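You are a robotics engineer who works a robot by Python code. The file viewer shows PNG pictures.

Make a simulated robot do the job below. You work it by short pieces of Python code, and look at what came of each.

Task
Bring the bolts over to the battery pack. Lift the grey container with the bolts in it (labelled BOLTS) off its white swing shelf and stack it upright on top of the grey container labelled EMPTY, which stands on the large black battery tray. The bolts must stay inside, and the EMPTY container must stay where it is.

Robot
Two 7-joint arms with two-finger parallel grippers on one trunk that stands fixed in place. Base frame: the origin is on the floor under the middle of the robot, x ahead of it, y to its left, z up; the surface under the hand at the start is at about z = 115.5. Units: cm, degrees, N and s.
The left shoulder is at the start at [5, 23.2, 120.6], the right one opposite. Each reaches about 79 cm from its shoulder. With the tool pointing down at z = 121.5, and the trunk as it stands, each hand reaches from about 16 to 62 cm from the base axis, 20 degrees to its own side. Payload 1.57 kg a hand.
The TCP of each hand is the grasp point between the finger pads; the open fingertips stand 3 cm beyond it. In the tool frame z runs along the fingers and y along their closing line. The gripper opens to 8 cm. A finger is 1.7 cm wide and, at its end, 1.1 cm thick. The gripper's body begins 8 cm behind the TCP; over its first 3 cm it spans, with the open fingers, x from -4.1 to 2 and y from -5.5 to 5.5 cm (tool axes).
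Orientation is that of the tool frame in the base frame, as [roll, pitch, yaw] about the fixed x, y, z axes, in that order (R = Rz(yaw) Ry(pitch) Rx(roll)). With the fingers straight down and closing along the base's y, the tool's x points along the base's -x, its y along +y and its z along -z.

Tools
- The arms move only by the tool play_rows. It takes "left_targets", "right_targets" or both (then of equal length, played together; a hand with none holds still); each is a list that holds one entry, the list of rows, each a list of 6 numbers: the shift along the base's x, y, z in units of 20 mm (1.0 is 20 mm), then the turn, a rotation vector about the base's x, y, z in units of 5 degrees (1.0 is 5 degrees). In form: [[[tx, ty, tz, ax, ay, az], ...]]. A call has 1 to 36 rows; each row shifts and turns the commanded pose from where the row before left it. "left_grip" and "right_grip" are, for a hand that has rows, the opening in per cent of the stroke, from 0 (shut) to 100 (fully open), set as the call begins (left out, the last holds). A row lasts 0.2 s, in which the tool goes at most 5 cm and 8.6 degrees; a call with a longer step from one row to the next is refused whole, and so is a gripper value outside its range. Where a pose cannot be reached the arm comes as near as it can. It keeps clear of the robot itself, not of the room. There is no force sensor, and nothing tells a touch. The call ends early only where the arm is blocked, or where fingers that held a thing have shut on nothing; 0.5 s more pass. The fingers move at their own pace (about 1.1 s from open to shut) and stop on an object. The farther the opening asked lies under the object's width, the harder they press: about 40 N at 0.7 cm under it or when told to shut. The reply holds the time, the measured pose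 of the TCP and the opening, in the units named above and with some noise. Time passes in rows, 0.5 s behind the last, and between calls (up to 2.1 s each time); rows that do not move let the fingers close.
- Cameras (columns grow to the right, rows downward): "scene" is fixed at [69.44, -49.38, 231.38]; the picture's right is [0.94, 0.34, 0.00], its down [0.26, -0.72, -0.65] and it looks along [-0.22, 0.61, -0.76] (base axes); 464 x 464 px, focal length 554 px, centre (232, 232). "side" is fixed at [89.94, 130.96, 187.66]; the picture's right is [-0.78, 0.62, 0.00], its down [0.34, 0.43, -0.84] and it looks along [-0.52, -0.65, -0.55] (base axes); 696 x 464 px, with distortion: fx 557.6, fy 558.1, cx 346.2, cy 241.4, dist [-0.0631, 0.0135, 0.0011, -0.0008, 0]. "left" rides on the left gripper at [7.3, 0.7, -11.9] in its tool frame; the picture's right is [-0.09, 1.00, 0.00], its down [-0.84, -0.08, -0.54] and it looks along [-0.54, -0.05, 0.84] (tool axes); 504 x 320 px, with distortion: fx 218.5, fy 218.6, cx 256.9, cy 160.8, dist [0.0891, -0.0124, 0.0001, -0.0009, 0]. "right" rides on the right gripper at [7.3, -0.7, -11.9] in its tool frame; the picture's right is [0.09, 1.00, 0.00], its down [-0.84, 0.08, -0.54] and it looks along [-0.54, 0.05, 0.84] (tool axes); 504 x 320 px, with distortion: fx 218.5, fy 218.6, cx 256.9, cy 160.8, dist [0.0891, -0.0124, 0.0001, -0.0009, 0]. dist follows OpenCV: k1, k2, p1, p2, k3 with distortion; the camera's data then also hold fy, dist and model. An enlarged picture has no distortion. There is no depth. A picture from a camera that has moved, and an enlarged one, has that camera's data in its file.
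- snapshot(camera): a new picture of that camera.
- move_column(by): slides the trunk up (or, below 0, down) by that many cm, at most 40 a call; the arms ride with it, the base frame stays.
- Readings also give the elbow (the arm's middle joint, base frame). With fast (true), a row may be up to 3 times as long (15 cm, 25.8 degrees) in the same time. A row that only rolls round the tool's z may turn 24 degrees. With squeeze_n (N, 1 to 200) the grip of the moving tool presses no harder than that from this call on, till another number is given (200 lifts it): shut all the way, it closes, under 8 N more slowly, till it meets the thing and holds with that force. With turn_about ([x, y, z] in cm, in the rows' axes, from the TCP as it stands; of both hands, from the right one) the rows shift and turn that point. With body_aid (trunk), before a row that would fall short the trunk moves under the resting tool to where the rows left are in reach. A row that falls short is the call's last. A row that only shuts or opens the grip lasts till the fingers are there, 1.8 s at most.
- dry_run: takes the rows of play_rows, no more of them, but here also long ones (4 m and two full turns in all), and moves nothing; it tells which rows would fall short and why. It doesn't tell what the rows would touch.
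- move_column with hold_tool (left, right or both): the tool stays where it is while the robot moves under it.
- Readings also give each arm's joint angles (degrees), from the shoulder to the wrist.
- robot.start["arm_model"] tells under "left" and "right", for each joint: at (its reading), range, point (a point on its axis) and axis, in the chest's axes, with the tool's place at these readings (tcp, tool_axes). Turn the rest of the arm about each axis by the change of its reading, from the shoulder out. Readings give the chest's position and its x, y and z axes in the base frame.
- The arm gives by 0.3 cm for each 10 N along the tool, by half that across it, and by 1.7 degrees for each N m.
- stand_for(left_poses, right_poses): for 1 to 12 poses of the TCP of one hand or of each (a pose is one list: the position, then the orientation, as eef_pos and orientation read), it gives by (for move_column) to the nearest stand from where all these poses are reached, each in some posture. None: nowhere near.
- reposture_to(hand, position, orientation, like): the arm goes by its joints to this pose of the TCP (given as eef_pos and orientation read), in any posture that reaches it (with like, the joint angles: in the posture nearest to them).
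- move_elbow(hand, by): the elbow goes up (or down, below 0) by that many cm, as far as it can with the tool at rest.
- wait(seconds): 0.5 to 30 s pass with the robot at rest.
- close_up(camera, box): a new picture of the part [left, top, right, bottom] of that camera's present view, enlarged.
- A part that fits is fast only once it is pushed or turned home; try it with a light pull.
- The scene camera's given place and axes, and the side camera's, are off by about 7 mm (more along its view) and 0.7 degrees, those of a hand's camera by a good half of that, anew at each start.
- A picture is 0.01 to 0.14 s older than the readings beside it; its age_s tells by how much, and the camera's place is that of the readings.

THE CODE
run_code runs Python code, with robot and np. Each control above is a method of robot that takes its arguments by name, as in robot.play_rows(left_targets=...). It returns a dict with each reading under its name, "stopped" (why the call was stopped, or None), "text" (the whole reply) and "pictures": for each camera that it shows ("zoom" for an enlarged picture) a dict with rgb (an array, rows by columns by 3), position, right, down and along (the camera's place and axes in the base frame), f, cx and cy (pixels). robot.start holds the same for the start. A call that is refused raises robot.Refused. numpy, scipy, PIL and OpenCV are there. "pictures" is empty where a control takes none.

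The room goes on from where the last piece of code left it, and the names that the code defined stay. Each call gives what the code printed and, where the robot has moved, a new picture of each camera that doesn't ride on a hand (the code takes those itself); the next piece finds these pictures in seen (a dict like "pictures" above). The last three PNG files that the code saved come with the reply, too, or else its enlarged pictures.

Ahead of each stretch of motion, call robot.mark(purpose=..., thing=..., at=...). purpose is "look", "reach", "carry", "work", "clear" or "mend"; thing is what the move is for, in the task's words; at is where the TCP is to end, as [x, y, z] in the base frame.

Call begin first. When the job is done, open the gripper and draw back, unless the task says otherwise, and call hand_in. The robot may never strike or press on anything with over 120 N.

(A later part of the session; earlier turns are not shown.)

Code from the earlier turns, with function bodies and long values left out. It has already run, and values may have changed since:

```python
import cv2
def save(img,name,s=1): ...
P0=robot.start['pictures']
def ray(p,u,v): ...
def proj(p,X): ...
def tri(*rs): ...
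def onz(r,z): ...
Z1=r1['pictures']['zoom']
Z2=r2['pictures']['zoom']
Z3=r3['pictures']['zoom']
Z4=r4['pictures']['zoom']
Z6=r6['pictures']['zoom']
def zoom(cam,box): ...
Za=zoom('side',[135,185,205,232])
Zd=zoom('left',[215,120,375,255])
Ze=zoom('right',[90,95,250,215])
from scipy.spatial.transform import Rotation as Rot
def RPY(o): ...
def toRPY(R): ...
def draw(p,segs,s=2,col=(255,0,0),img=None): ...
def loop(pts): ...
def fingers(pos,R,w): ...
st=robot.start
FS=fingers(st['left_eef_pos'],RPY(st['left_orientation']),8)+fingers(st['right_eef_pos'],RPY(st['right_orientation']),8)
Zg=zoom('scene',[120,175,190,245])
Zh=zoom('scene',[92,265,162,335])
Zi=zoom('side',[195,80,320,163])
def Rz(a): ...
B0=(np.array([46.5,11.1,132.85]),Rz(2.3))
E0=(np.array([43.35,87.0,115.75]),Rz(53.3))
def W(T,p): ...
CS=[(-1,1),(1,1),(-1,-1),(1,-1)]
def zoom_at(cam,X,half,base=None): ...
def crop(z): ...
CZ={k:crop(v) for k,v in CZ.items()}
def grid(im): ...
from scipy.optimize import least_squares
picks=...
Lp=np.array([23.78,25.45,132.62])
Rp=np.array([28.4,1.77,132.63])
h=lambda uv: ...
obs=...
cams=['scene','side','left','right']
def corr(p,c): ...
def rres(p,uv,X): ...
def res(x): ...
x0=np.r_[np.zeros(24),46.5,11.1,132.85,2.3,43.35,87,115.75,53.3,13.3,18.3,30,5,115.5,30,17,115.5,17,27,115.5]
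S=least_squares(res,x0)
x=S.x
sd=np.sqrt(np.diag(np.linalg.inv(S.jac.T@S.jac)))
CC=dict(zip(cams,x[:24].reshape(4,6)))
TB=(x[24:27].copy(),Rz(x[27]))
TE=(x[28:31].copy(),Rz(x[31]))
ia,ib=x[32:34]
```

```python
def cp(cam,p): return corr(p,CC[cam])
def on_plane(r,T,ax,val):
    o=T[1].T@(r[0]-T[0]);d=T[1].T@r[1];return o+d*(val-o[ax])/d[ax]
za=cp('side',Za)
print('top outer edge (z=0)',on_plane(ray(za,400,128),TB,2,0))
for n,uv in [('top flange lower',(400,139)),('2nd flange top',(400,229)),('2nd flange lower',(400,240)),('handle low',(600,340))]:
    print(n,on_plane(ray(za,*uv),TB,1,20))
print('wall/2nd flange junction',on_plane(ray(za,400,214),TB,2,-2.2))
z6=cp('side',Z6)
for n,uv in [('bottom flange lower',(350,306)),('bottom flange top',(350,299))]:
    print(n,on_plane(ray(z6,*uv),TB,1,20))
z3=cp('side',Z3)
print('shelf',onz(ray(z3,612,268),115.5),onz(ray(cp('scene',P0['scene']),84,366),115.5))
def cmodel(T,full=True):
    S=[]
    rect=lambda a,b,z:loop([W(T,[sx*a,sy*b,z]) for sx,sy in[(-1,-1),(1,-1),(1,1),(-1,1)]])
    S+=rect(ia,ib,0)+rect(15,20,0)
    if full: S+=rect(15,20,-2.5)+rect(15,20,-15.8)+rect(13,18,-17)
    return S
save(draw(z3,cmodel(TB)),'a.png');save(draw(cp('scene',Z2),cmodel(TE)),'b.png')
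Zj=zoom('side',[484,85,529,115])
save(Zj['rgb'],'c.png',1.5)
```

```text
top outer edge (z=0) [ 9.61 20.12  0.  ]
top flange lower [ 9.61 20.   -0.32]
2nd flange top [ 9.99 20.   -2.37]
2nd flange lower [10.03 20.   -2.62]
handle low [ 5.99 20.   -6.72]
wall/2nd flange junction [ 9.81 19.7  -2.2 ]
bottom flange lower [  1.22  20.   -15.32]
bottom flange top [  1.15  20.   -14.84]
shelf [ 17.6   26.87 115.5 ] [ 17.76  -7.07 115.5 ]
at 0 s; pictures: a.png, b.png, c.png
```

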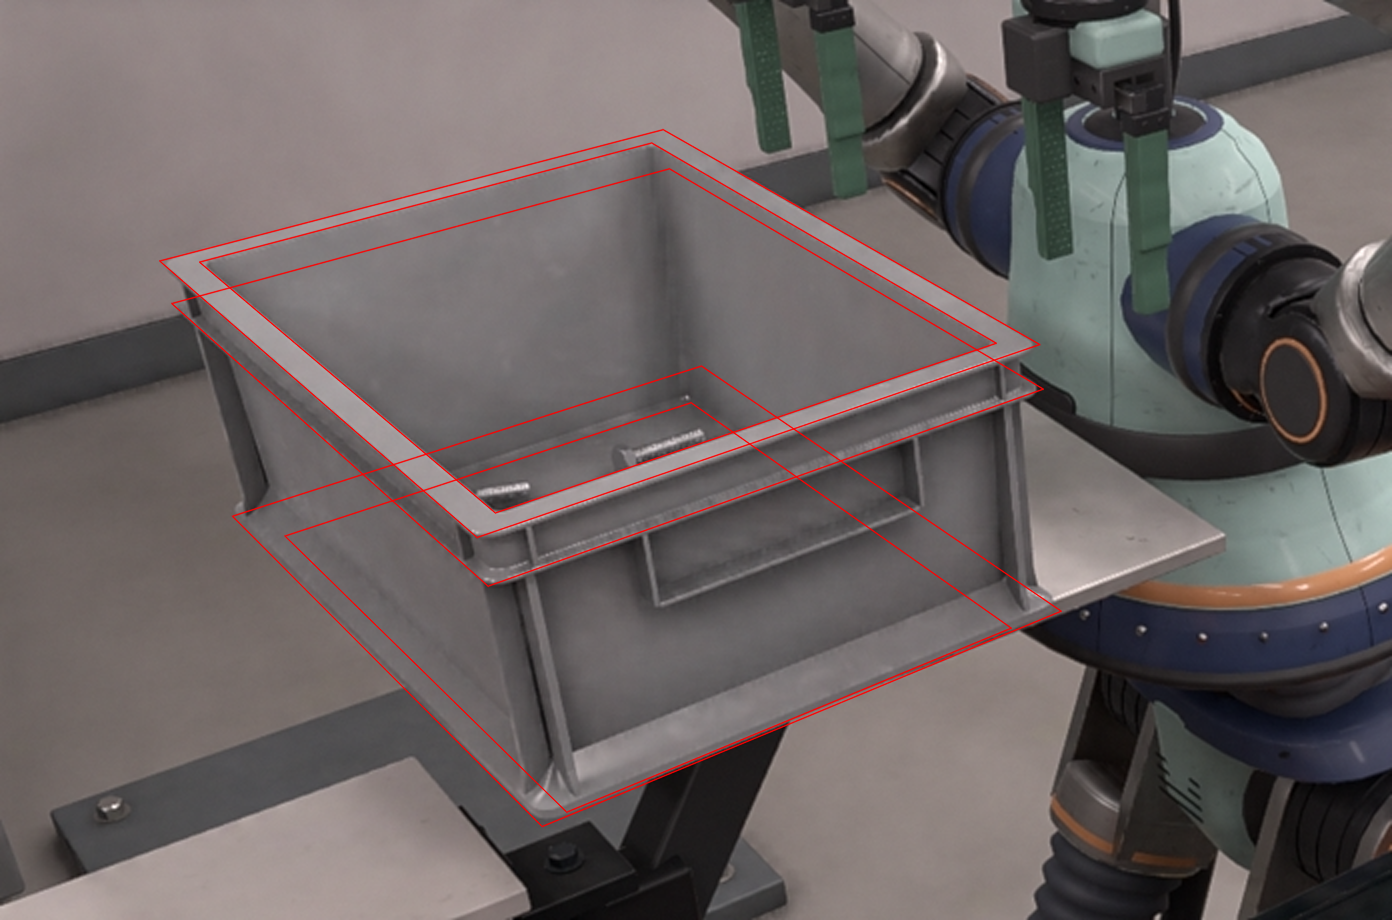

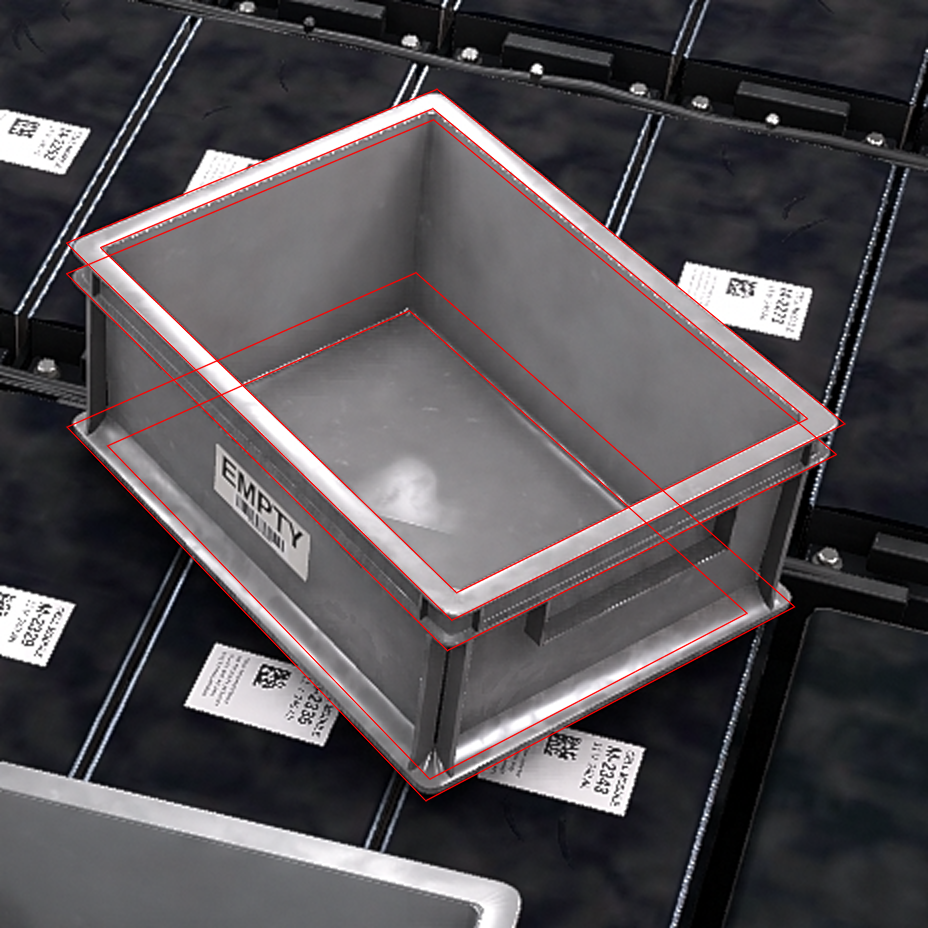

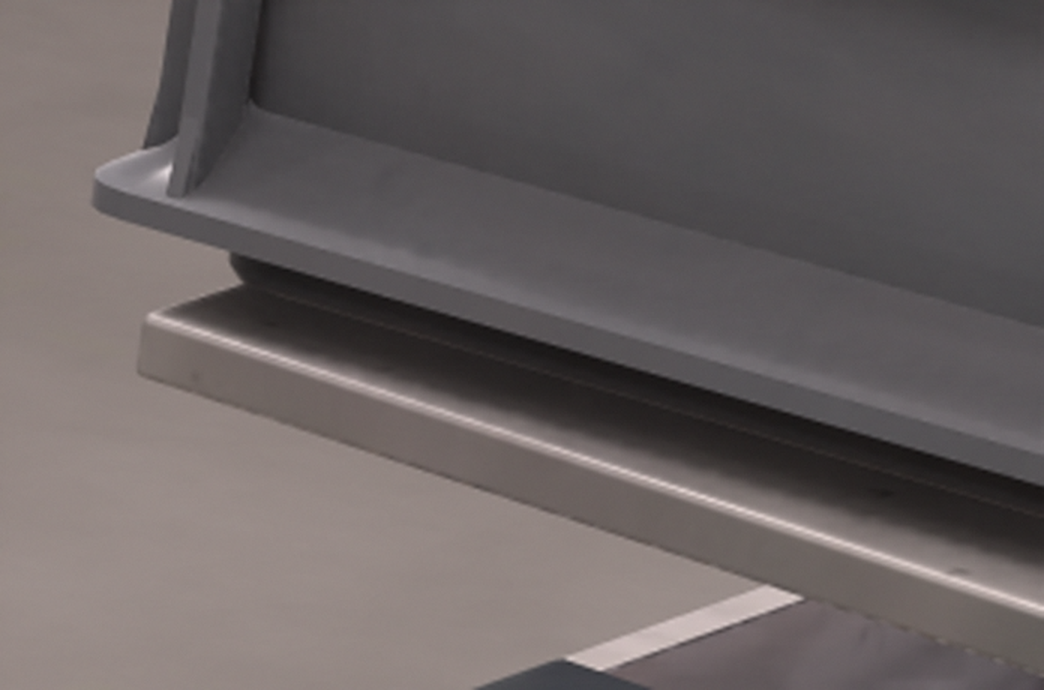

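```python
pl,pr=cp('left',P0['left']),cp('right',P0['right'])
for a,b in[((234,350),(557,274)),((199,390),(563,306))]:
    X,e=tri(ray(pl,*h(a)),ray(pr,*h(b)));print('label',TB[1].T@(X-TB[0]),e)
print('handle',on_plane(ray(za,541,357),TB,1,20),on_plane(ray(za,505,333),TB,2,-6.7))
z1=cp('scene',Z1)
bl=np.array([on_plane(ray(z1,*uv),TB,2,-16) for uv in[(229,178),(308,210),(201,229),(282,261),(171,279),(254,317),(138,333)]])
print(bl,bl.mean(0))
AM=st['arm_model']
def fk(hand,q,cz):
    m=AM[hand];R=np.eye(3);t=np.zeros(3);pts=[]
    for i in range(7):
        p=np.array(m['point'][i]);a=np.array(m['axis'][i]);a=a/np.linalg.norm(a)
        pts.append(R@p+t)
        Ri=Rot.from_rotvec(a*np.radians(q[i]-m['at'][i])).as_matrix()
        t=t+R@(p-Ri@p);R=R@Ri
    c=np.array([0,0,cz])
    return R@np.array(m['tcp'])+t+c,R@np.array(m['tool_axes']).T,np.array(pts)+c
for e in(2,10,15,20,30,40,50):
    q=list(AM['left']['at']);q[3]=e;p=fk('left',q,0)[2];print(e,np.linalg.norm(p[5]-p[1]))
def grasp(th,gap=1.45,y=0):
    s,c=np.sin(np.radians(th)),np.cos(np.radians(th))
    z=np.array([s,0,-c]);cl=np.array([c,0,s]);A=np.array([-13.35,y,-.05]);B=np.array([-15,y,-2.6])
    w=(A-B)@cl;L=gap/s
    return B+cl*w/2+z*(L-3),np.stack([np.cross(-cl,z),-cl,z],1),w
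for th in(15,20,24,28):
    g,Rg,w=grasp(th);p=W(TE,g+[0,0,18.3]);R=TE[1]@Rg
    print(th,g,round(w,2),p,toRPY(R),np.linalg.norm(p-21*R[:,2]-[5,23.2,127.5]))
    print(robot.stand_for(left_poses=[list(W(TB,g))+list(toRPY(TB[1]@Rg)),list(p)+list(toRPY(R))])['text'])
```

```text
label [-13.53  -4.84 -10.12] [0.02, 0.02]
label [-13.46  -4.81  -6.15] [0.02, 0.02]
handle [ 7.41 20.   -6.59] [ 7.45 18.37 -6.7 ]
[[ -3.9   12.33 -16.  ]
 [  7.05  10.77 -16.  ]
 [ -4.88   4.05 -16.  ]
 [  5.94   2.8  -16.  ]
 [ -6.07  -3.6  -16.  ]
 [  4.87  -5.32 -16.  ]
 [ -7.34 -11.34 -16.  ]] [ -0.62   1.38 -16.  ]
2 58.01417949609682
10 58.08154118596188
15 57.97994908551323
20 57.76801813350209
30 57.01496410541959
40 55.828115081631466
50 54.216511777260735
15 [-13.24   0.    -4.82] 2.25 [ 35.12  76.02 128.37] [-165.      0.    -36.68] 59.31330753922573
by: None
20 [-13.44   0.    -3.35] 2.42 [ 35.    75.86 129.85] [-160.      0.    -36.68] 57.86042229494066
by: None
24 [-13.61   0.    -2.6 ] 2.54 [ 34.89  75.72 130.6 ] [-156.      0.    -36.68] 56.54349782773493
by: None
28 [-13.79   0.    -2.06] 2.65 [ 34.79  75.58 131.14] [-152.      0.    -36.68] 55.14591884953898
by: None
at 0 s; pictures: scene, side
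```

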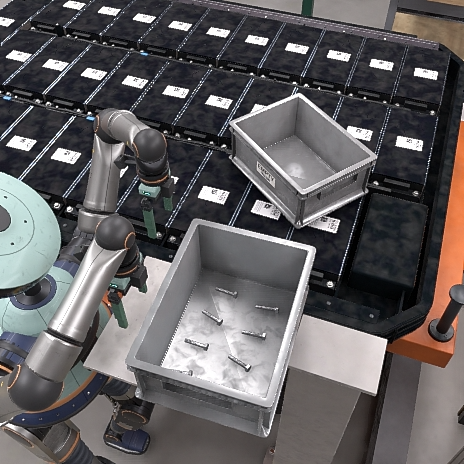

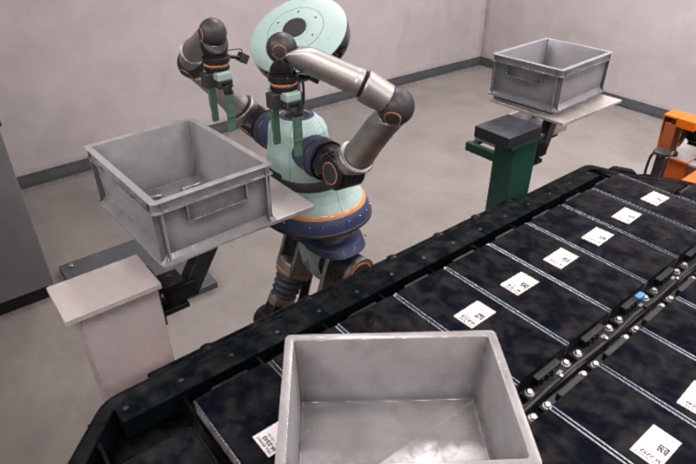

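```python
def ik(hand,p,R,cz,q0,wq=1e-3):
    rg=np.array(AM[hand]['range'])
    def f(q):
        P,Rr,_=fk(hand,q,cz)
        return np.r_[P-p,Rot.from_matrix(Rr@R.T).as_rotvec()*30,wq*(q-q0)]
    s=least_squares(f,np.clip(q0,rg[:,0]+.01,rg[:,1]-.01),bounds=(rg[:,0],rg[:,1]))
    return s.x,np.linalg.norm(s.fun[:6])
q0=np.array(AM['left']['at'])
pose=lambda p,R:[float(v) for v in list(p)+list(toRPY(R))]
for th in(20,24,28,32,40):
    g,Rg,w=grasp(th)
    for nm,p,R in(('pick',W(TB,g),TB[1]@Rg),('place',W(TE,g+[0,0,18.3]),TE[1]@Rg)):
        q,e=ik('left',p,R,127.5,q0)
        print(th,nm,q.round(0),round(e,2),fk('left',q,127.5)[2][3],robot.stand_for(left_poses=[pose(p,R)])['text'])
```

```text
20 pick [-36. 147.  82. 119. -60.  87.  -5.] 0.0 [ 20.47  37.59 148.12] by: None
20 place [-34. 123.  11.  18. -55.  87. -90.] 0.0 [ 15.86  47.64 140.01] by: None
24 pick [-33. 147.  81. 121. -62.  85.  -3.] 0.0 [ 19.27  37.59 148.96] by: None
24 place [-18. 121.   3.  34. -62.  81. -82.] 0.0 [ 11.79  48.28 141.52] by: None
28 pick [-30. 147.  80. 123. -63.  84.  -1.] 0.0 [ 18.22  37.59 149.62] by: 0.0
28 place [ -8. 121.  -2.  45. -67.  76. -77.] 0.0 [  9.06  48.62 141.97] by: None
32 pick [-28. 147.  80. 126. -65.  83.   1.] 0.0 [ 17.4   37.59 150.1 ] by: 0.0
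32 place [  1. 121.  -8.  53. -70.  72. -73.] 0.0 [  6.83  48.72 142.23] by: None
40 pick [-27. 147.  83. 131. -71.  84.   7.] 0.0 [ 16.93  37.58 150.35] by: 0.0
40 place [ 11. 126. -24.  66. -69.  58. -66.] 0.0 [  3.62  47.47 144.25] by: 0.0
at 0 s; pictures: scene, side
```

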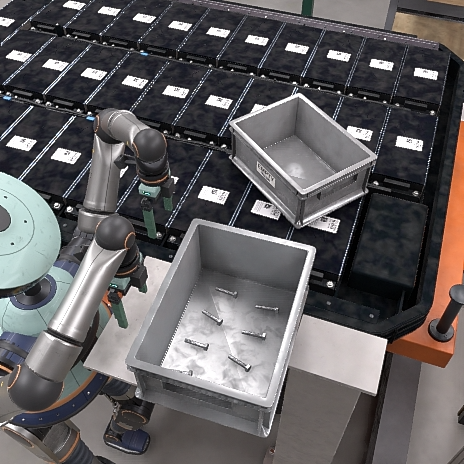

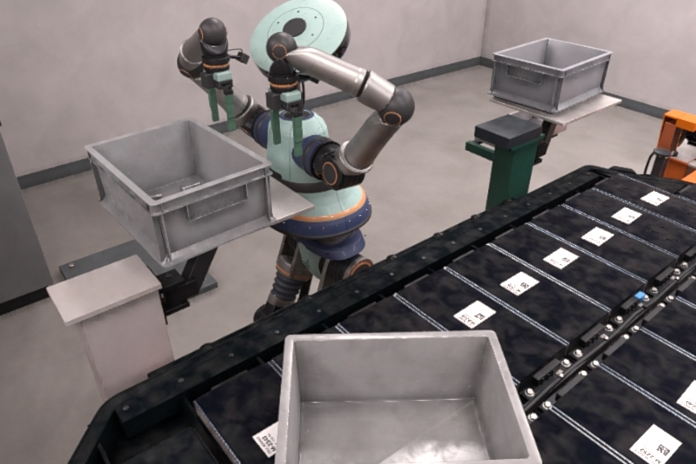

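```python
from scipy.spatial.transform import Slerp
def rows_from(poses):
    out=[]
    for (p0,R0),(p1,R1) in zip(poses[:-1],poses[1:]):
        out.append([float(v) for v in list((p1-p0)/2)+list(Rot.from_matrix(R1@R0.T).as_rotvec(degrees=True)/5)])
    return out
def sm(t):
    t=np.clip(t,0,1);return t*t*(3-2*t)
def slerp(R0,R1,s): return Rot.from_rotvec(Rot.from_matrix(R1@R0.T).as_rotvec()*s).as_matrix()@R0
def lin(a,b,n,ease=True):
    return [(a[0]+(b[0]-a[0])*s,slerp(a[1],b[1],s)) for s in (sm(np.arange(1,n+1)/n) if ease else np.arange(1,n+1)/n)]
L0=(np.array(st['left_eef_pos']),RPY(st['left_orientation']));R0=(np.array(st['right_eef_pos']),RPY(st['right_orientation']))
dz=np.array([0,0,-6.8])
for th in(22,25,28):
    g,Rg,w=grasp(th,1.5)
    pick=(W(TB,g)+dz,TB[1]@Rg);place=(W(TE,g+[0,0,18.5])+dz,TE[1]@Rg)
    up=(pick[0]+[0,0,5],pick[1])
    PL=[L0]+lin(L0,L0,3)+lin(L0,pick,12,False)+lin(pick,up,2,False)+lin(up,place,18,False)
    Rr=(np.array([26,-22,135.6]),Rz(-25)@R0[1])
    PR=[R0]+lin(R0,Rr,8,False);PR+=[Rr]*(len(PL)-len(PR))
    d=robot.dry_run(left_targets=[rows_from(PL)],right_targets=[rows_from(PR)])
    print(th,d['text'])
print(d.keys())
```

```text
22 left hand would fall short: row 16, 17 (row 16: joint 2 at its end (1 is at the shoulder); short by 2.6 cm and 1.0 degrees; another posture of the arm reaches the last pose; with body_aid the robot looks for a place from which the rows are in reach)
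25 left hand would fall short: row 16, 17 (row 16: joint 2 at its end (1 is at the shoulder); short by 1.2 cm and 1.0 degrees; another posture of the arm reaches the last pose; with body_aid the robot looks for a place from which the rows are in reach)
28 left hand would fall short: row 16, 17 (row 16: joint 2 at its end (1 is at the shoulder); short by 1.3 cm and 1.0 degrees; another posture of the arm reaches the last pose; with body_aid the robot looks for a place from which the rows are in reach)
dict_keys(['stopped', 'text', 'left hand would fall short', 'pictures'])
at 0 s; pictures: scene, side
```

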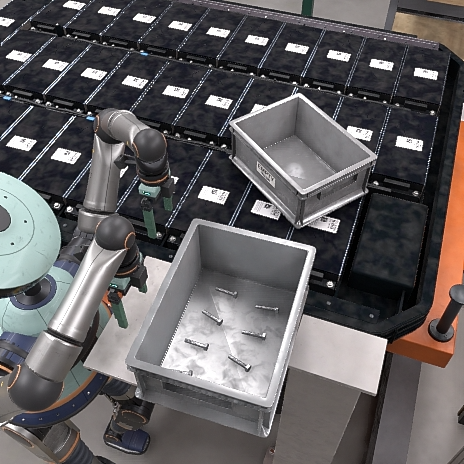

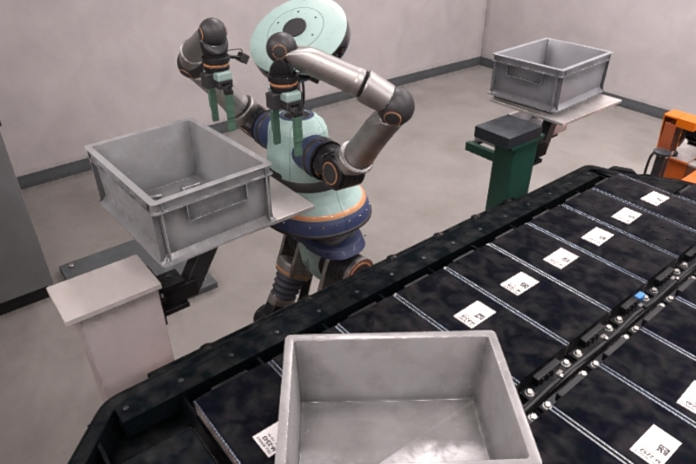

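```python
def grasp2(th,ph,y=0.3,gap=1.5):
    s,c=np.sin(np.radians(th)),np.cos(np.radians(th))
    z0=np.array([s,0,-c]);cl=np.array([c,0,s]);A=np.array([-13.35,y,-.05]);B=np.array([-15,y,-2.6])
    w=(A-B)@cl;L=gap/s
    sp,cph=np.sin(np.radians(ph)),np.cos(np.radians(ph))
    z=z0*cph+np.array([0,-1,0])*sp
    return B+cl*w/2+z0*(L-3*cph-0.7*abs(sp)),np.stack([np.cross(-cl,z),-cl,z],1),w
for th,ph in((24,8),(24,12),(26,10),(26,14)):
    g,Rg,w=grasp2(th,ph)
    pick=(W(TB,g)+dz,TB[1]@Rg);place=(W(TE,g+[0,0,19.5])+dz,TE[1]@Rg)
    up=(pick[0]+[0,0,6],pick[1])
    PL=[L0]+lin(L0,L0,3)+lin(L0,pick,12,False)+lin(pick,up,3,False)+lin(up,place,18,False)
    PR=[R0]+lin(R0,Rr,8,False);PR+=[Rr]*(len(PL)-len(PR))
    d=robot.dry_run(left_targets=[rows_from(PL)],right_targets=[rows_from(PR)])
    print(th,ph,g,np.linalg.norm(place[0]-21*place[1][:,2]-[5,23.2,120.6]),d['text'])
    print(ik('left',*pick,120.6,q0),ik('left',*up,120.6,q0),ik('left',*place,120.6,q0))
```

```text
24 8 [-13.59   0.3   -2.65] 57.5729317381478 every row is in reach
(array([-11.25, 147.  ,  56.9 , 124.44, -48.26,  63.43, -18.07]), np.float64(0.0007651456527988614)) (array([-10.66, 147.  ,  61.72, 113.75, -43.49,  74.12, -23.28]), np.float64(0.000729818849871196)) (array([-23.2 , 120.4 ,   9.88,  23.31, -55.87,  85.16, -90.69]), np.float64(0.0007789736817319328))
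24 12 [-13.59   0.3   -2.64] 57.85575390666546 every row is in reach
(array([ -6.01, 147.  ,  50.25, 125.83, -43.34,  56.85, -24.04]), np.float64(0.0007004677513324577)) (array([ -5.02, 147.  ,  54.41, 115.14, -38.02,  67.77, -29.08]), np.float64(0.0005907894882553845)) (array([-26.09, 119.67,  13.2 ,  18.38, -52.76,  86.95, -94.32]), np.float64(0.001478347058314721))
26 10 [-13.68   0.3   -2.34] 57.04367782514188 every row is in reach
(array([ -6.97, 147.  ,  53.33, 126.19, -46.84,  59.09, -20.06]), np.float64(0.0007395021005012872)) (array([ -6.04, 147.  ,  57.46, 115.42, -41.41,  69.69, -25.79]), np.float64(0.0006427753160599188)) (array([-15.48, 118.71,   7.17,  29.76, -58.22,  82.53, -88.73]), np.float64(0.0003124551604299383))
26 14 [-13.68   0.3   -2.34] 57.35428511499234 every row is in reach
(array([ -2.31, 147.  ,  47.12, 127.55, -41.92,  52.9 , -26.17]), np.float64(0.0007011999164339024)) (array([ -1.14, 147.  ,  50.86, 116.79, -36.1 ,  63.86, -31.56]), np.float64(0.0005574346299820441)) (array([-16.95, 117.65,   9.81,  26.25, -55.59,  83.85, -91.93]), np.float64(0.0004915440219561873))
at 0 s; pictures: scene, side
```

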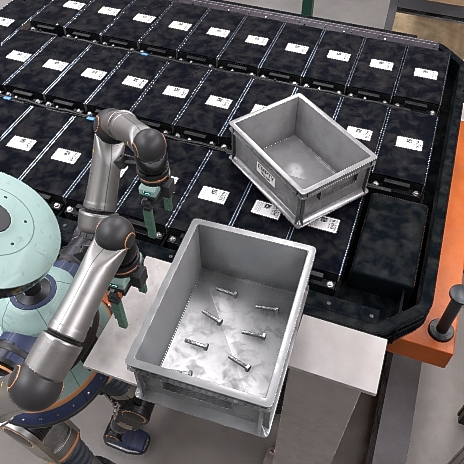

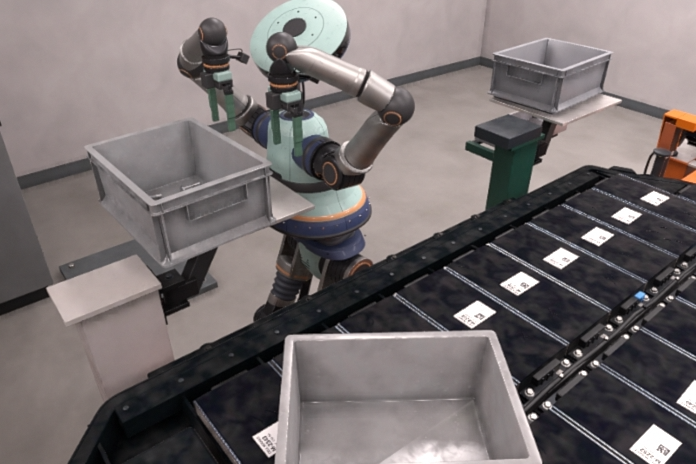

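```python
g,Rg,wg=grasp2(24,8)
pick=(W(TB,g),TB[1]@Rg)
robot.mark(purpose='reach',thing='grey container labelled BOLTS',at=[float(v) for v in pick[0]])
r=robot.move_column(by=6.8);print(r['text'])
def cur(r,hd='left'): return (np.array(r[hd+'_eef_pos'],float),RPY(r[hd+'_orientation']))
L1,R1=cur(r),cur(r,'right')
def bez(P,s):
    P=[np.array(p,float) for p in P]
    while len(P)>1: P=[a+(b-a)*s for a,b in zip(P[:-1],P[1:])]
    return P[0]
n=22;zt=pick[1][:,2]
ctrl=[L1[0],L1[0]+[3,-6,0],pick[0]-13*zt,pick[0]-8*zt,pick[0]]
PL=[(bez(ctrl,sm(i/n)),slerp(L1[1],pick[1],sm(i/17.5))) for i in range(n+1)]
Rr=(np.array([26,-17,140.]),R1[1])
PR=[R1]+lin(R1,Rr,10);PR+=[Rr]*(len(PL)-len(PR))
rl,rr=rows_from(PL),rows_from(PR)
print(np.linalg.norm(np.array(rl)[:,3:],axis=1).max()*5)
for p,R in PL[8:]:
    print(p,[TB[1].T@(p+R@np.array([0,s*2.8,3])-TB[0]) for s in(-1,1)])
print(robot.dry_run(left_targets=[rl],right_targets=[rr])['text'])
```

```text
t: 1.4
left_eef_pos: [23.8, 25.41, 142.31]
left_orientation: [-180.0, 0.1, -179.9]
left_grip_width: 8.01
left_joint angles: [5.6, 138.6, 43.3, 99.1, -26.8, 113.4, -138.1]
left_elbow: [3.99, 41.68, 150.34]
right_eef_pos: [28.44, 1.84, 142.36]
right_orientation: [179.9, 0.0, 180.0]
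right_grip_width: 7.99
right_joint angles: [139.0, 3.5, -77.8, 70.4, -44.2, 115.1, -96.7]
right_elbow: [24.09, -22.84, 149.81]
trunk travel left (down, up): [-44.2, 0.1]
chest position: [0.02, -0.05, 127.34]
chest axes: [[1.0, 0.0, -0.0002], [0.0, 1.0, -0.0001], [0.0002, 0.0001, 1.0]]
7.979132339294363
[ 26.47  18.09 141.61] [array([-17.36,   5.9 ,   6.8 ]), array([-20.62,  10.31,   5.65])]
[ 26.92  16.7  141.2 ] [array([-16.6 ,   4.71,   6.52]), array([-20.39,   8.6 ,   5.15])]
[ 27.37  15.39 140.64] [array([-15.86,   3.65,   6.1 ]), array([-20.1 ,   6.96,   4.52])]
[ 27.84  14.22 139.93] [array([-15.15,   2.76,   5.51]), array([-19.74,   5.44,   3.75])]
[ 28.33  13.22 139.07] [array([-14.47,   2.06,   4.76]), array([-19.31,   4.11,   2.84])]
[ 28.85  12.4  138.07] [array([-13.8 ,   1.53,   3.85]), array([-18.81,   2.99,   1.81])]
[ 29.39  11.75 136.95] [array([-13.16,   1.15,   2.81]), array([-18.25,   2.08,   0.67])]
[ 29.96  11.26 135.76] [array([-12.54,   0.88,   1.67]), array([-17.66,   1.37,  -0.54])]
[ 30.52  10.9  134.53] [array([-11.94,   0.67,   0.48]), array([-17.07,   0.86,  -1.78])]
[ 31.07  10.63 133.32] [array([-11.39,   0.48,  -0.71]), array([-16.5 ,   0.5 ,  -2.98])]
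[ 31.58  10.44 132.2 ] [array([-10.89,   0.27,  -1.83]), array([-16.  ,   0.27,  -4.1 ])]
[ 32.02  10.29 131.23] [array([-10.45,   0.11,  -2.8 ]), array([-15.57,   0.11,  -5.08])]
[ 32.36  10.18 130.47] [array([-10.12,  -0.01,  -3.56]), array([-15.23,  -0.01,  -5.84])]
[ 32.58  10.12 129.98] [array([-9.9 , -0.09, -4.05]), array([-15.01,  -0.09,  -6.33])]
[ 32.66  10.09 129.81] [array([-9.82, -0.12, -4.22]), array([-14.94,  -0.12,  -6.5 ])]
every row is in reach
at 1 s; pictures: scene, side
```

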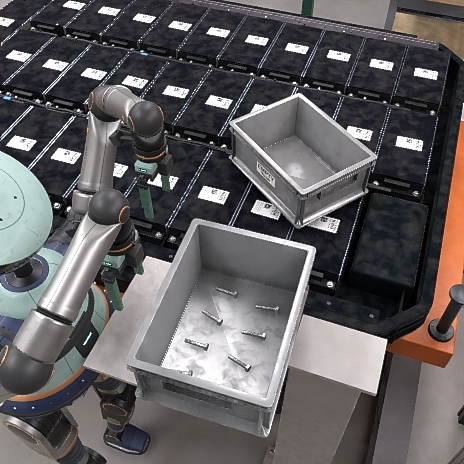

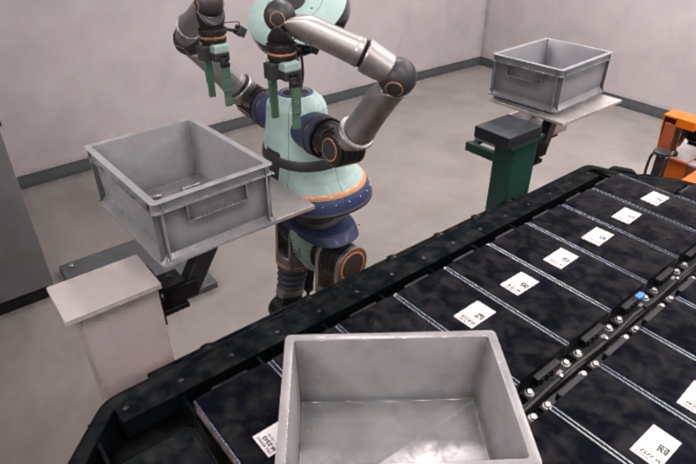

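```python
r=robot.play_rows(left_targets=[rl],right_targets=[rr],left_grip=70);print(r['text'])
cmd=pick
Lm=cur(r);print(Lm[0]-pick[0],Rot.from_matrix(Lm[1]@pick[1].T).as_rotvec(degrees=True))
def snap(cam): return robot.snapshot(camera=cam)['pictures'][cam]
pL=snap('left')
save(draw(cp('left',pL),cmodel(TB)+fingers(*Lm,r['left_grip_width'])),'a.png')
z=zoom_at('scene',pick[0],45);save(draw(cp('scene',z),cmodel(TB,False)),'b.png')
```

```text
t: 6.3
left_eef_pos: [32.74, 9.97, 129.95]
left_orientation: [-155.8, -7.2, -90.8]
left_grip_width: 5.62
left_joint angles: [-19.8, 143.6, 66.3, 123.8, -54.2, 70.0, -12.7]
left_elbow: [14.13, 39.0, 150.36]
right_eef_pos: [25.97, -16.9, 140.08]
right_orientation: [179.9, 0.0, 180.0]
right_grip_width: 7.99
right_joint angles: [147.8, 40.1, -89.6, 100.1, -35.8, 115.2, -106.8]
right_elbow: [17.5, -40.46, 147.74]
left joints allow a turn about the tool's z of: [170.0, -190.0]
right joints allow a turn about the tool's z of: [290.0, -60.0]
trunk travel left (down, up): [-44.2, 0.1]
chest position: [0.0, -0.07, 127.32]
chest axes: [[1.0, 0.0, 0.0], [0.0, 1.0, 0.0001], [0.0, -0.0001, 1.0]]
[ 0.08 -0.12  0.14] [0.1  0.01 0.09]
at 6 s; pictures: scene, side, a.png, b.png
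```

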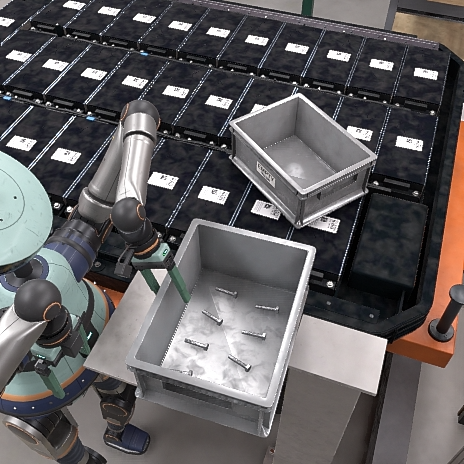

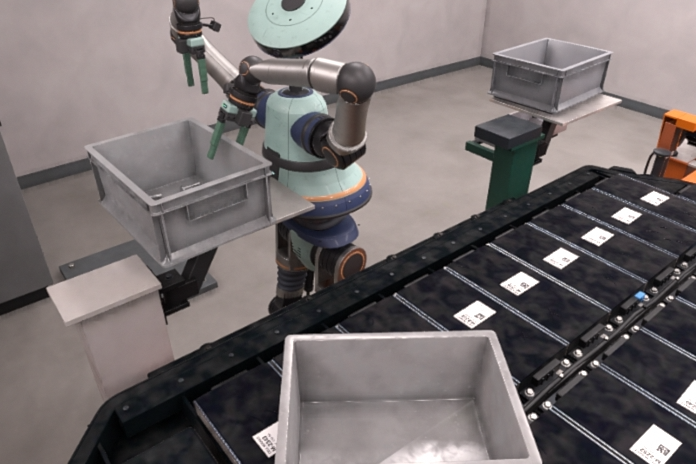

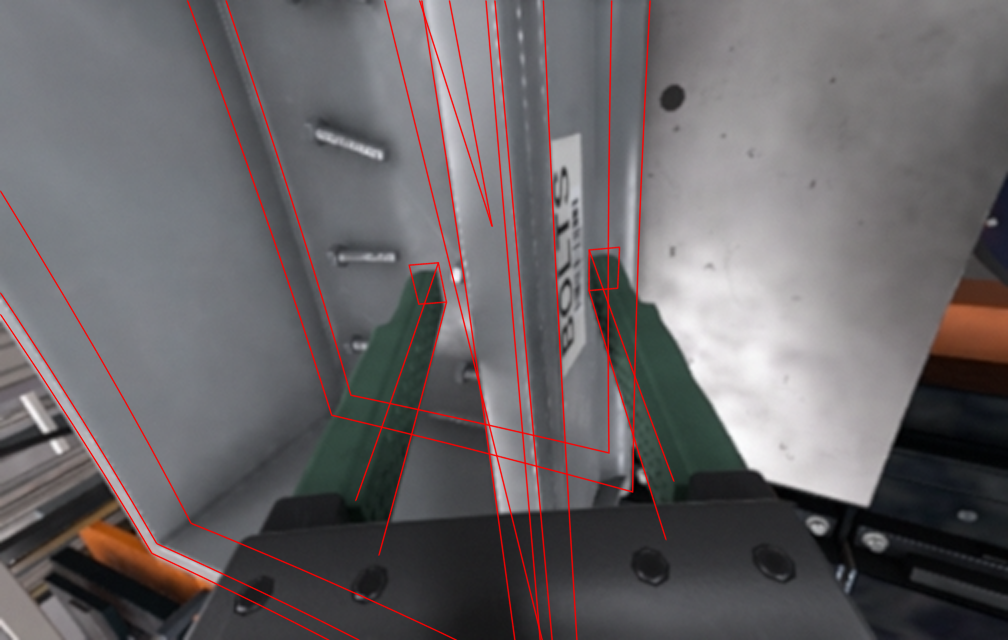

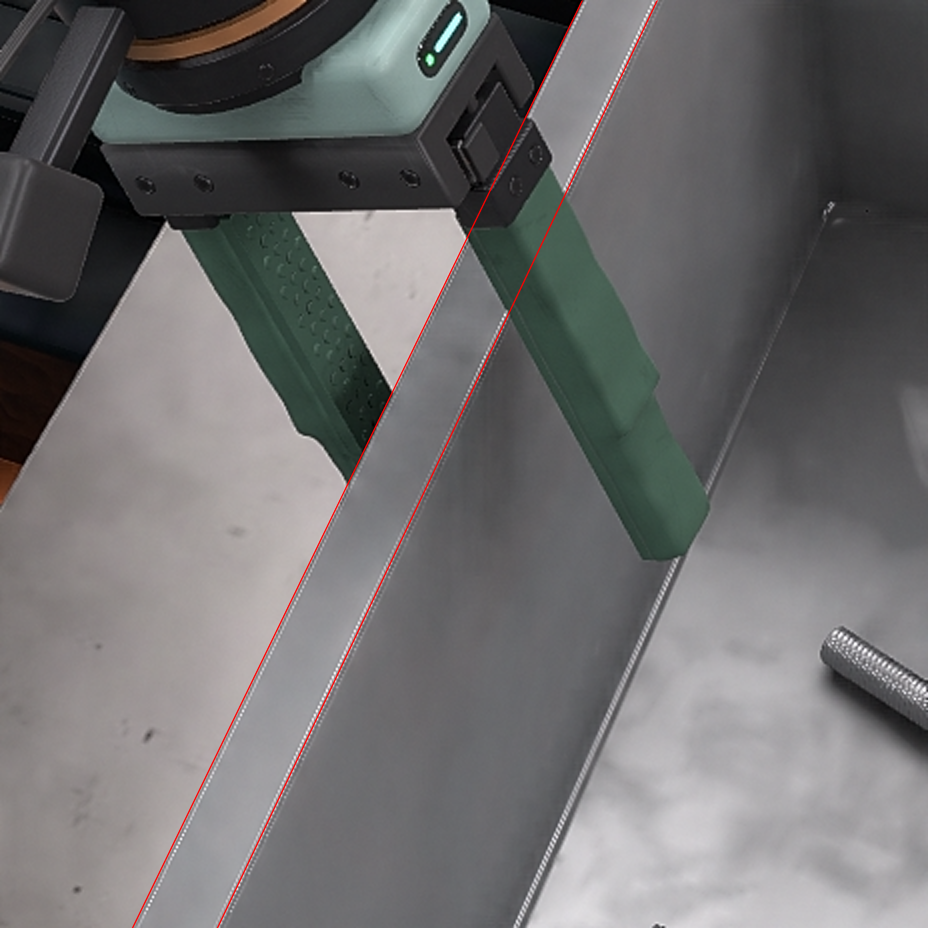

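```python
r=robot.play_rows(left_targets=[[[0]*6]],left_grip=17,squeeze_n=18);print(r['text'])
Lm=cur(r);print(Lm[0]-pick[0],Rot.from_matrix(Lm[1]@pick[1].T).as_rotvec(degrees=True))
pL=snap('left')
save(pL['rgb'],'a.png',2)
z=zoom('side',[70,90,330,290]);save(draw(cp('side',z),cmodel(TB,False)),'b.png')
```

```text
t: 8.2
left_eef_pos: [32.68, 9.97, 129.83]
left_orientation: [-155.9, -7.3, -91.0]
left_grip_width: 2.59
left_joint angles: [-19.8, 143.6, 66.3, 123.9, -54.1, 70.0, -12.7]
left_elbow: [14.13, 39.0, 150.36]
right_eef_pos: [25.92, -16.91, 140.09]
right_orientation: [179.9, 0.0, 180.0]
right_grip_width: 7.99
right_joint angles: [147.8, 40.1, -89.6, 100.1, -35.8, 115.2, -106.8]
right_elbow: [17.5, -40.46, 147.74]
left joints allow a turn about the tool's z of: [170.0, -190.0]
trunk travel left (down, up): [-44.2, 0.1]
chest position: [0.09, -0.03, 127.4]
chest axes: [[1.0, 0.0, 0.0004], [0.0, 1.0, 0.0001], [-0.0004, -0.0001, 1.0]]
[ 0.02 -0.12  0.02] [ 0.01  0.11 -0.12]
at 8 s; pictures: scene, side, a.png, b.png
```

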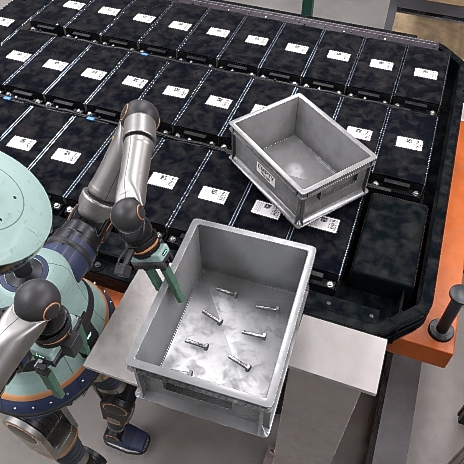

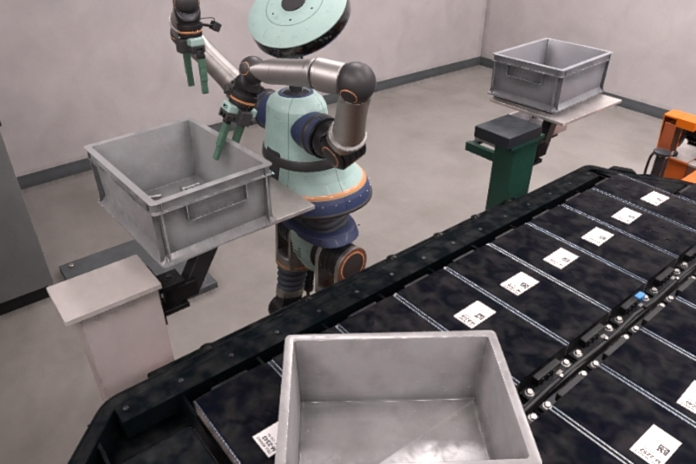

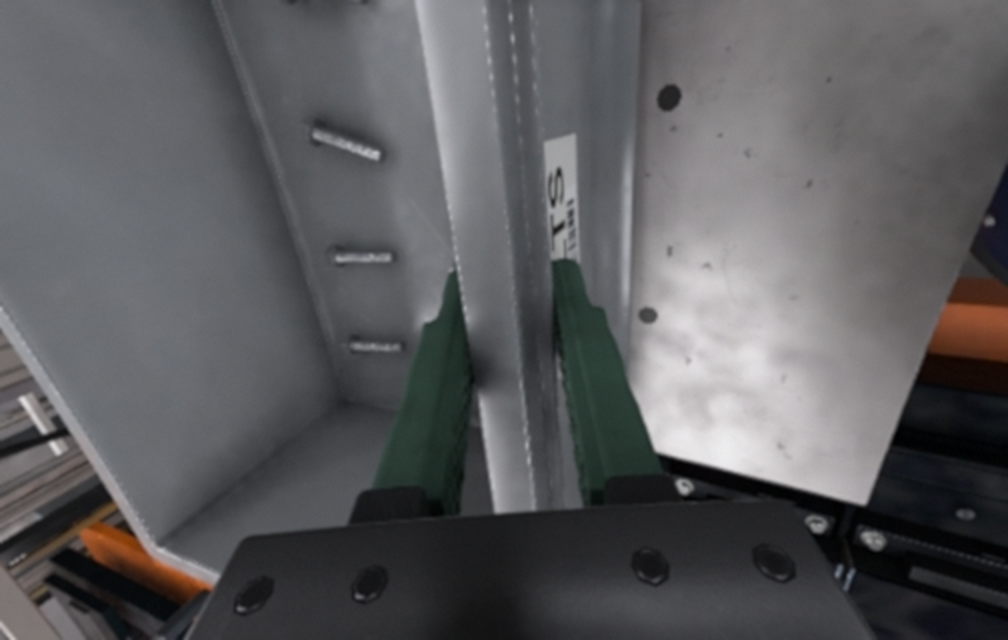

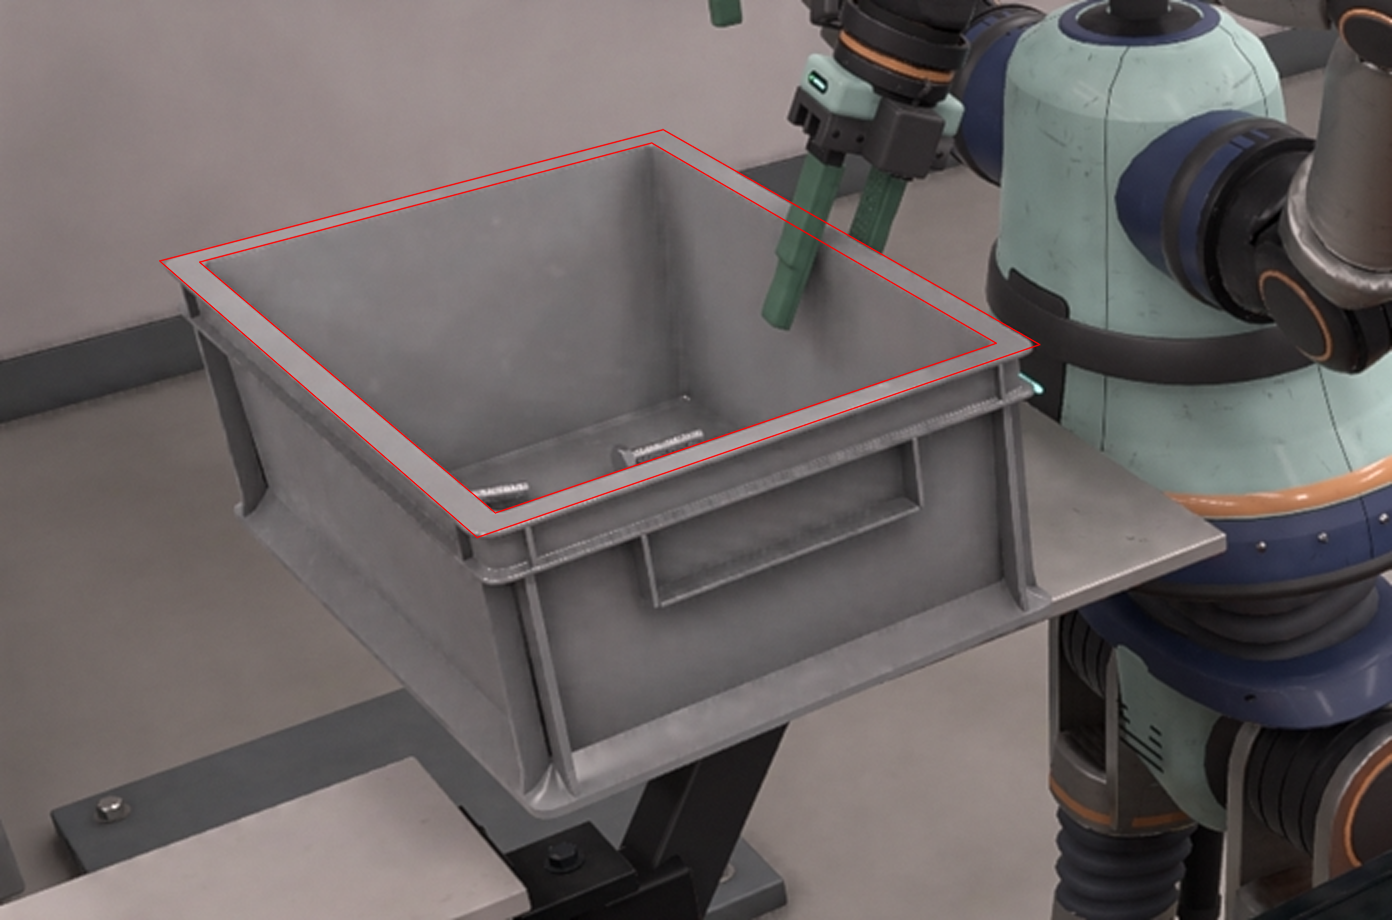

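```python
def Rv(v): return Rot.from_rotvec(np.asarray(v,float),degrees=True).as_matrix()
up=(cmd[0]+[0,0,5],Rv(-3*TB[1][:,1])@cmd[1])
PL=[cmd]*3+lin(cmd,up,8)
rl=rows_from(PL)
d=robot.dry_run(left_targets=[rl]);print(d['text'])
assert 'every row' in d['text']
robot.mark(purpose='carry',thing='grey container labelled BOLTS',at=[float(v) for v in W(TE,g+[0,0,15.35])])
r=robot.play_rows(left_targets=[rl],left_grip=15,squeeze_n=200);print(r['text']);cmd=up
Lm=cur(r);print(Lm[0]-cmd[0],Rot.from_matrix(Lm[1]@cmd[1].T).as_rotvec(degrees=True))
def cont(L,G): # container pose from tool pose and tool-in-container
    R=L[1]@G[1].T;return (L[0]-R@G[0],R)
G=(g+[0,-.12,0],Rg)
Tc=cont(Lm,G)
pL=snap('left')
save(pL['rgb'],'a.png',2)
z=zoom('side',[70,70,330,270]);save(draw(cp('side',z),cmodel(Tc,False)),'b.png')
```

```text
every row is in reach
t: 11.7
left_eef_pos: [32.74, 10.09, 134.9]
left_orientation: [-153.1, -7.1, -91.5]
left_grip_width: 2.64
left_joint angles: [-15.6, 144.0, 68.5, 117.4, -50.6, 75.5, -17.0]
left_elbow: [12.48, 39.04, 151.14]
right_eef_pos: [26.13, -16.92, 140.14]
right_orientation: [-180.0, -0.1, 180.0]
right_grip_width: 7.99
right_joint angles: [147.8, 40.1, -89.6, 100.1, -35.8, 115.2, -106.8]
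right_elbow: [17.5, -40.46, 147.74]
left joints allow a turn about the tool's z of: [170.0, -190.0]
trunk travel left (down, up): [-44.2, 0.1]
chest position: [0.01, -0.08, 127.23]
chest axes: [[1.0, 0.0, -0.001], [0.0, 1.0, -0.0002], [0.001, 0.0002, 1.0]]
[ 0.08 -0.    0.09] [ 0.03  0.32 -0.27]
at 12 s; pictures: scene, side, a.png, b.png
```

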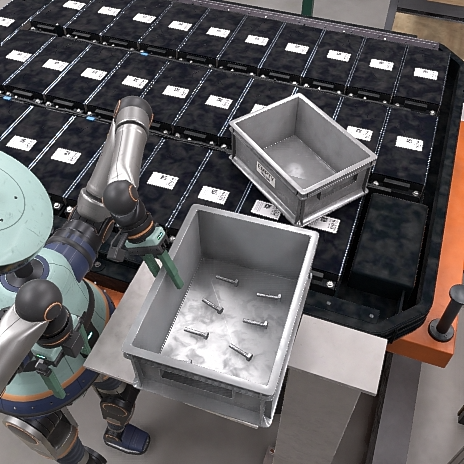

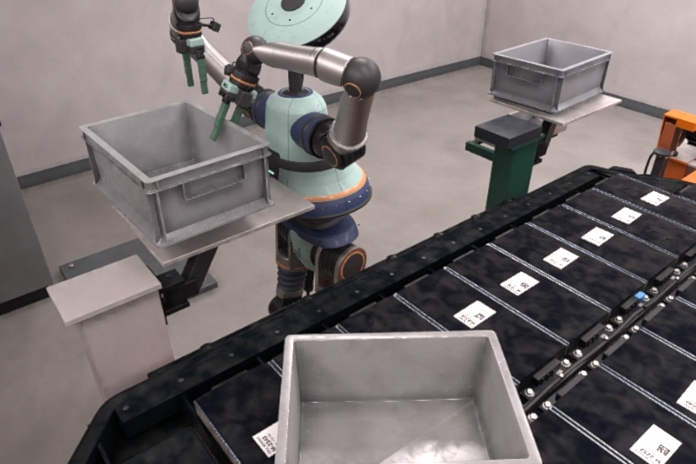

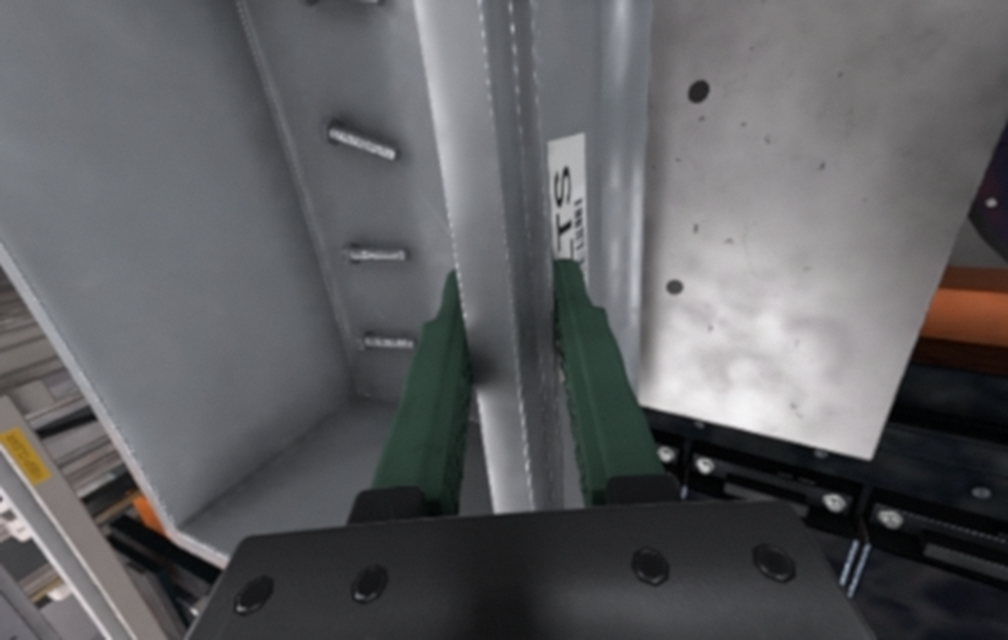

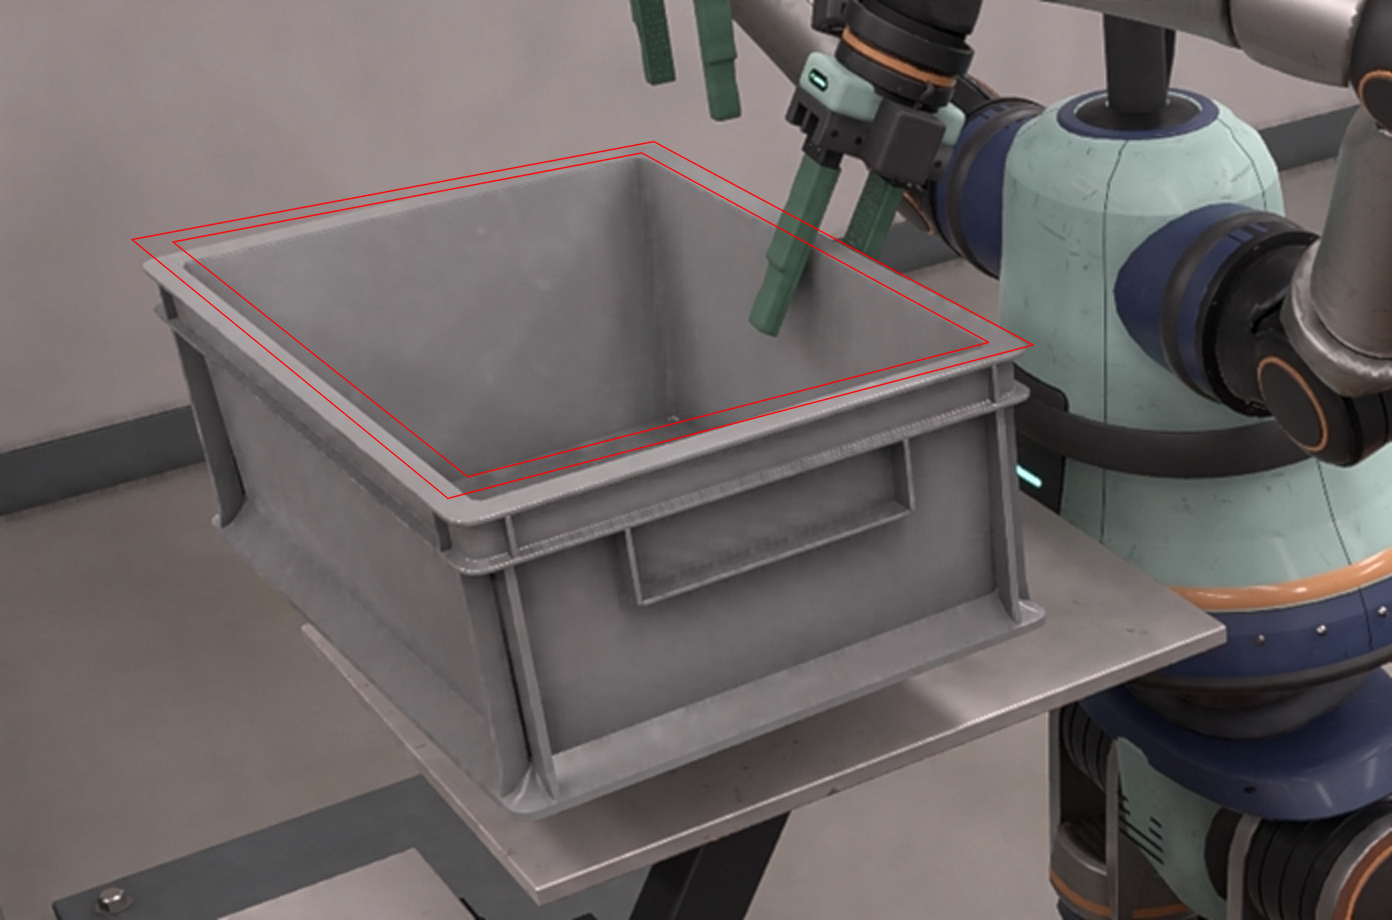

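```python
def corner_mosaic(T,name='m.png'):
    Z={}
    for cam in('scene','side'):
        for c in CS:
            Z[cam,c]=crop(zoom_at(cam,W(T,[ia*c[0],ib*c[1],0]),20 if cam=='scene' else 26,cp(cam,P0[cam])))
    save(np.vstack([np.hstack([grid(Z[cam,c]['rgb']) for c in CS]) for cam in('scene','side')]),name)
    return Z
def fit_pose(Z,pk,T0,extra=[]):
    O=[]
    for j,cam in enumerate(('scene','side')):
        for i,c in enumerate(CS):
            if pk[j][i] is not None: O.append((cp(cam,Z[cam,c]),np.array(pk[j][i])-[460*i,460*j],[ia*c[0],ib*c[1],0]))
    O+=extra
    mk=lambda x:(T0[0]+x[:3],Rv(x[3:])@T0[1])
    s=least_squares(lambda x:np.concatenate([rres(p,uv,W(mk(x),X)) for p,uv,X in O]),np.zeros(6))
    print('res',s.fun);return mk(s.x)
T1=(TB[0]+[0,0,5],TB[1]);Zm=corner_mosaic(T1)
```

```text
at 12 s; pictures: m.png
```

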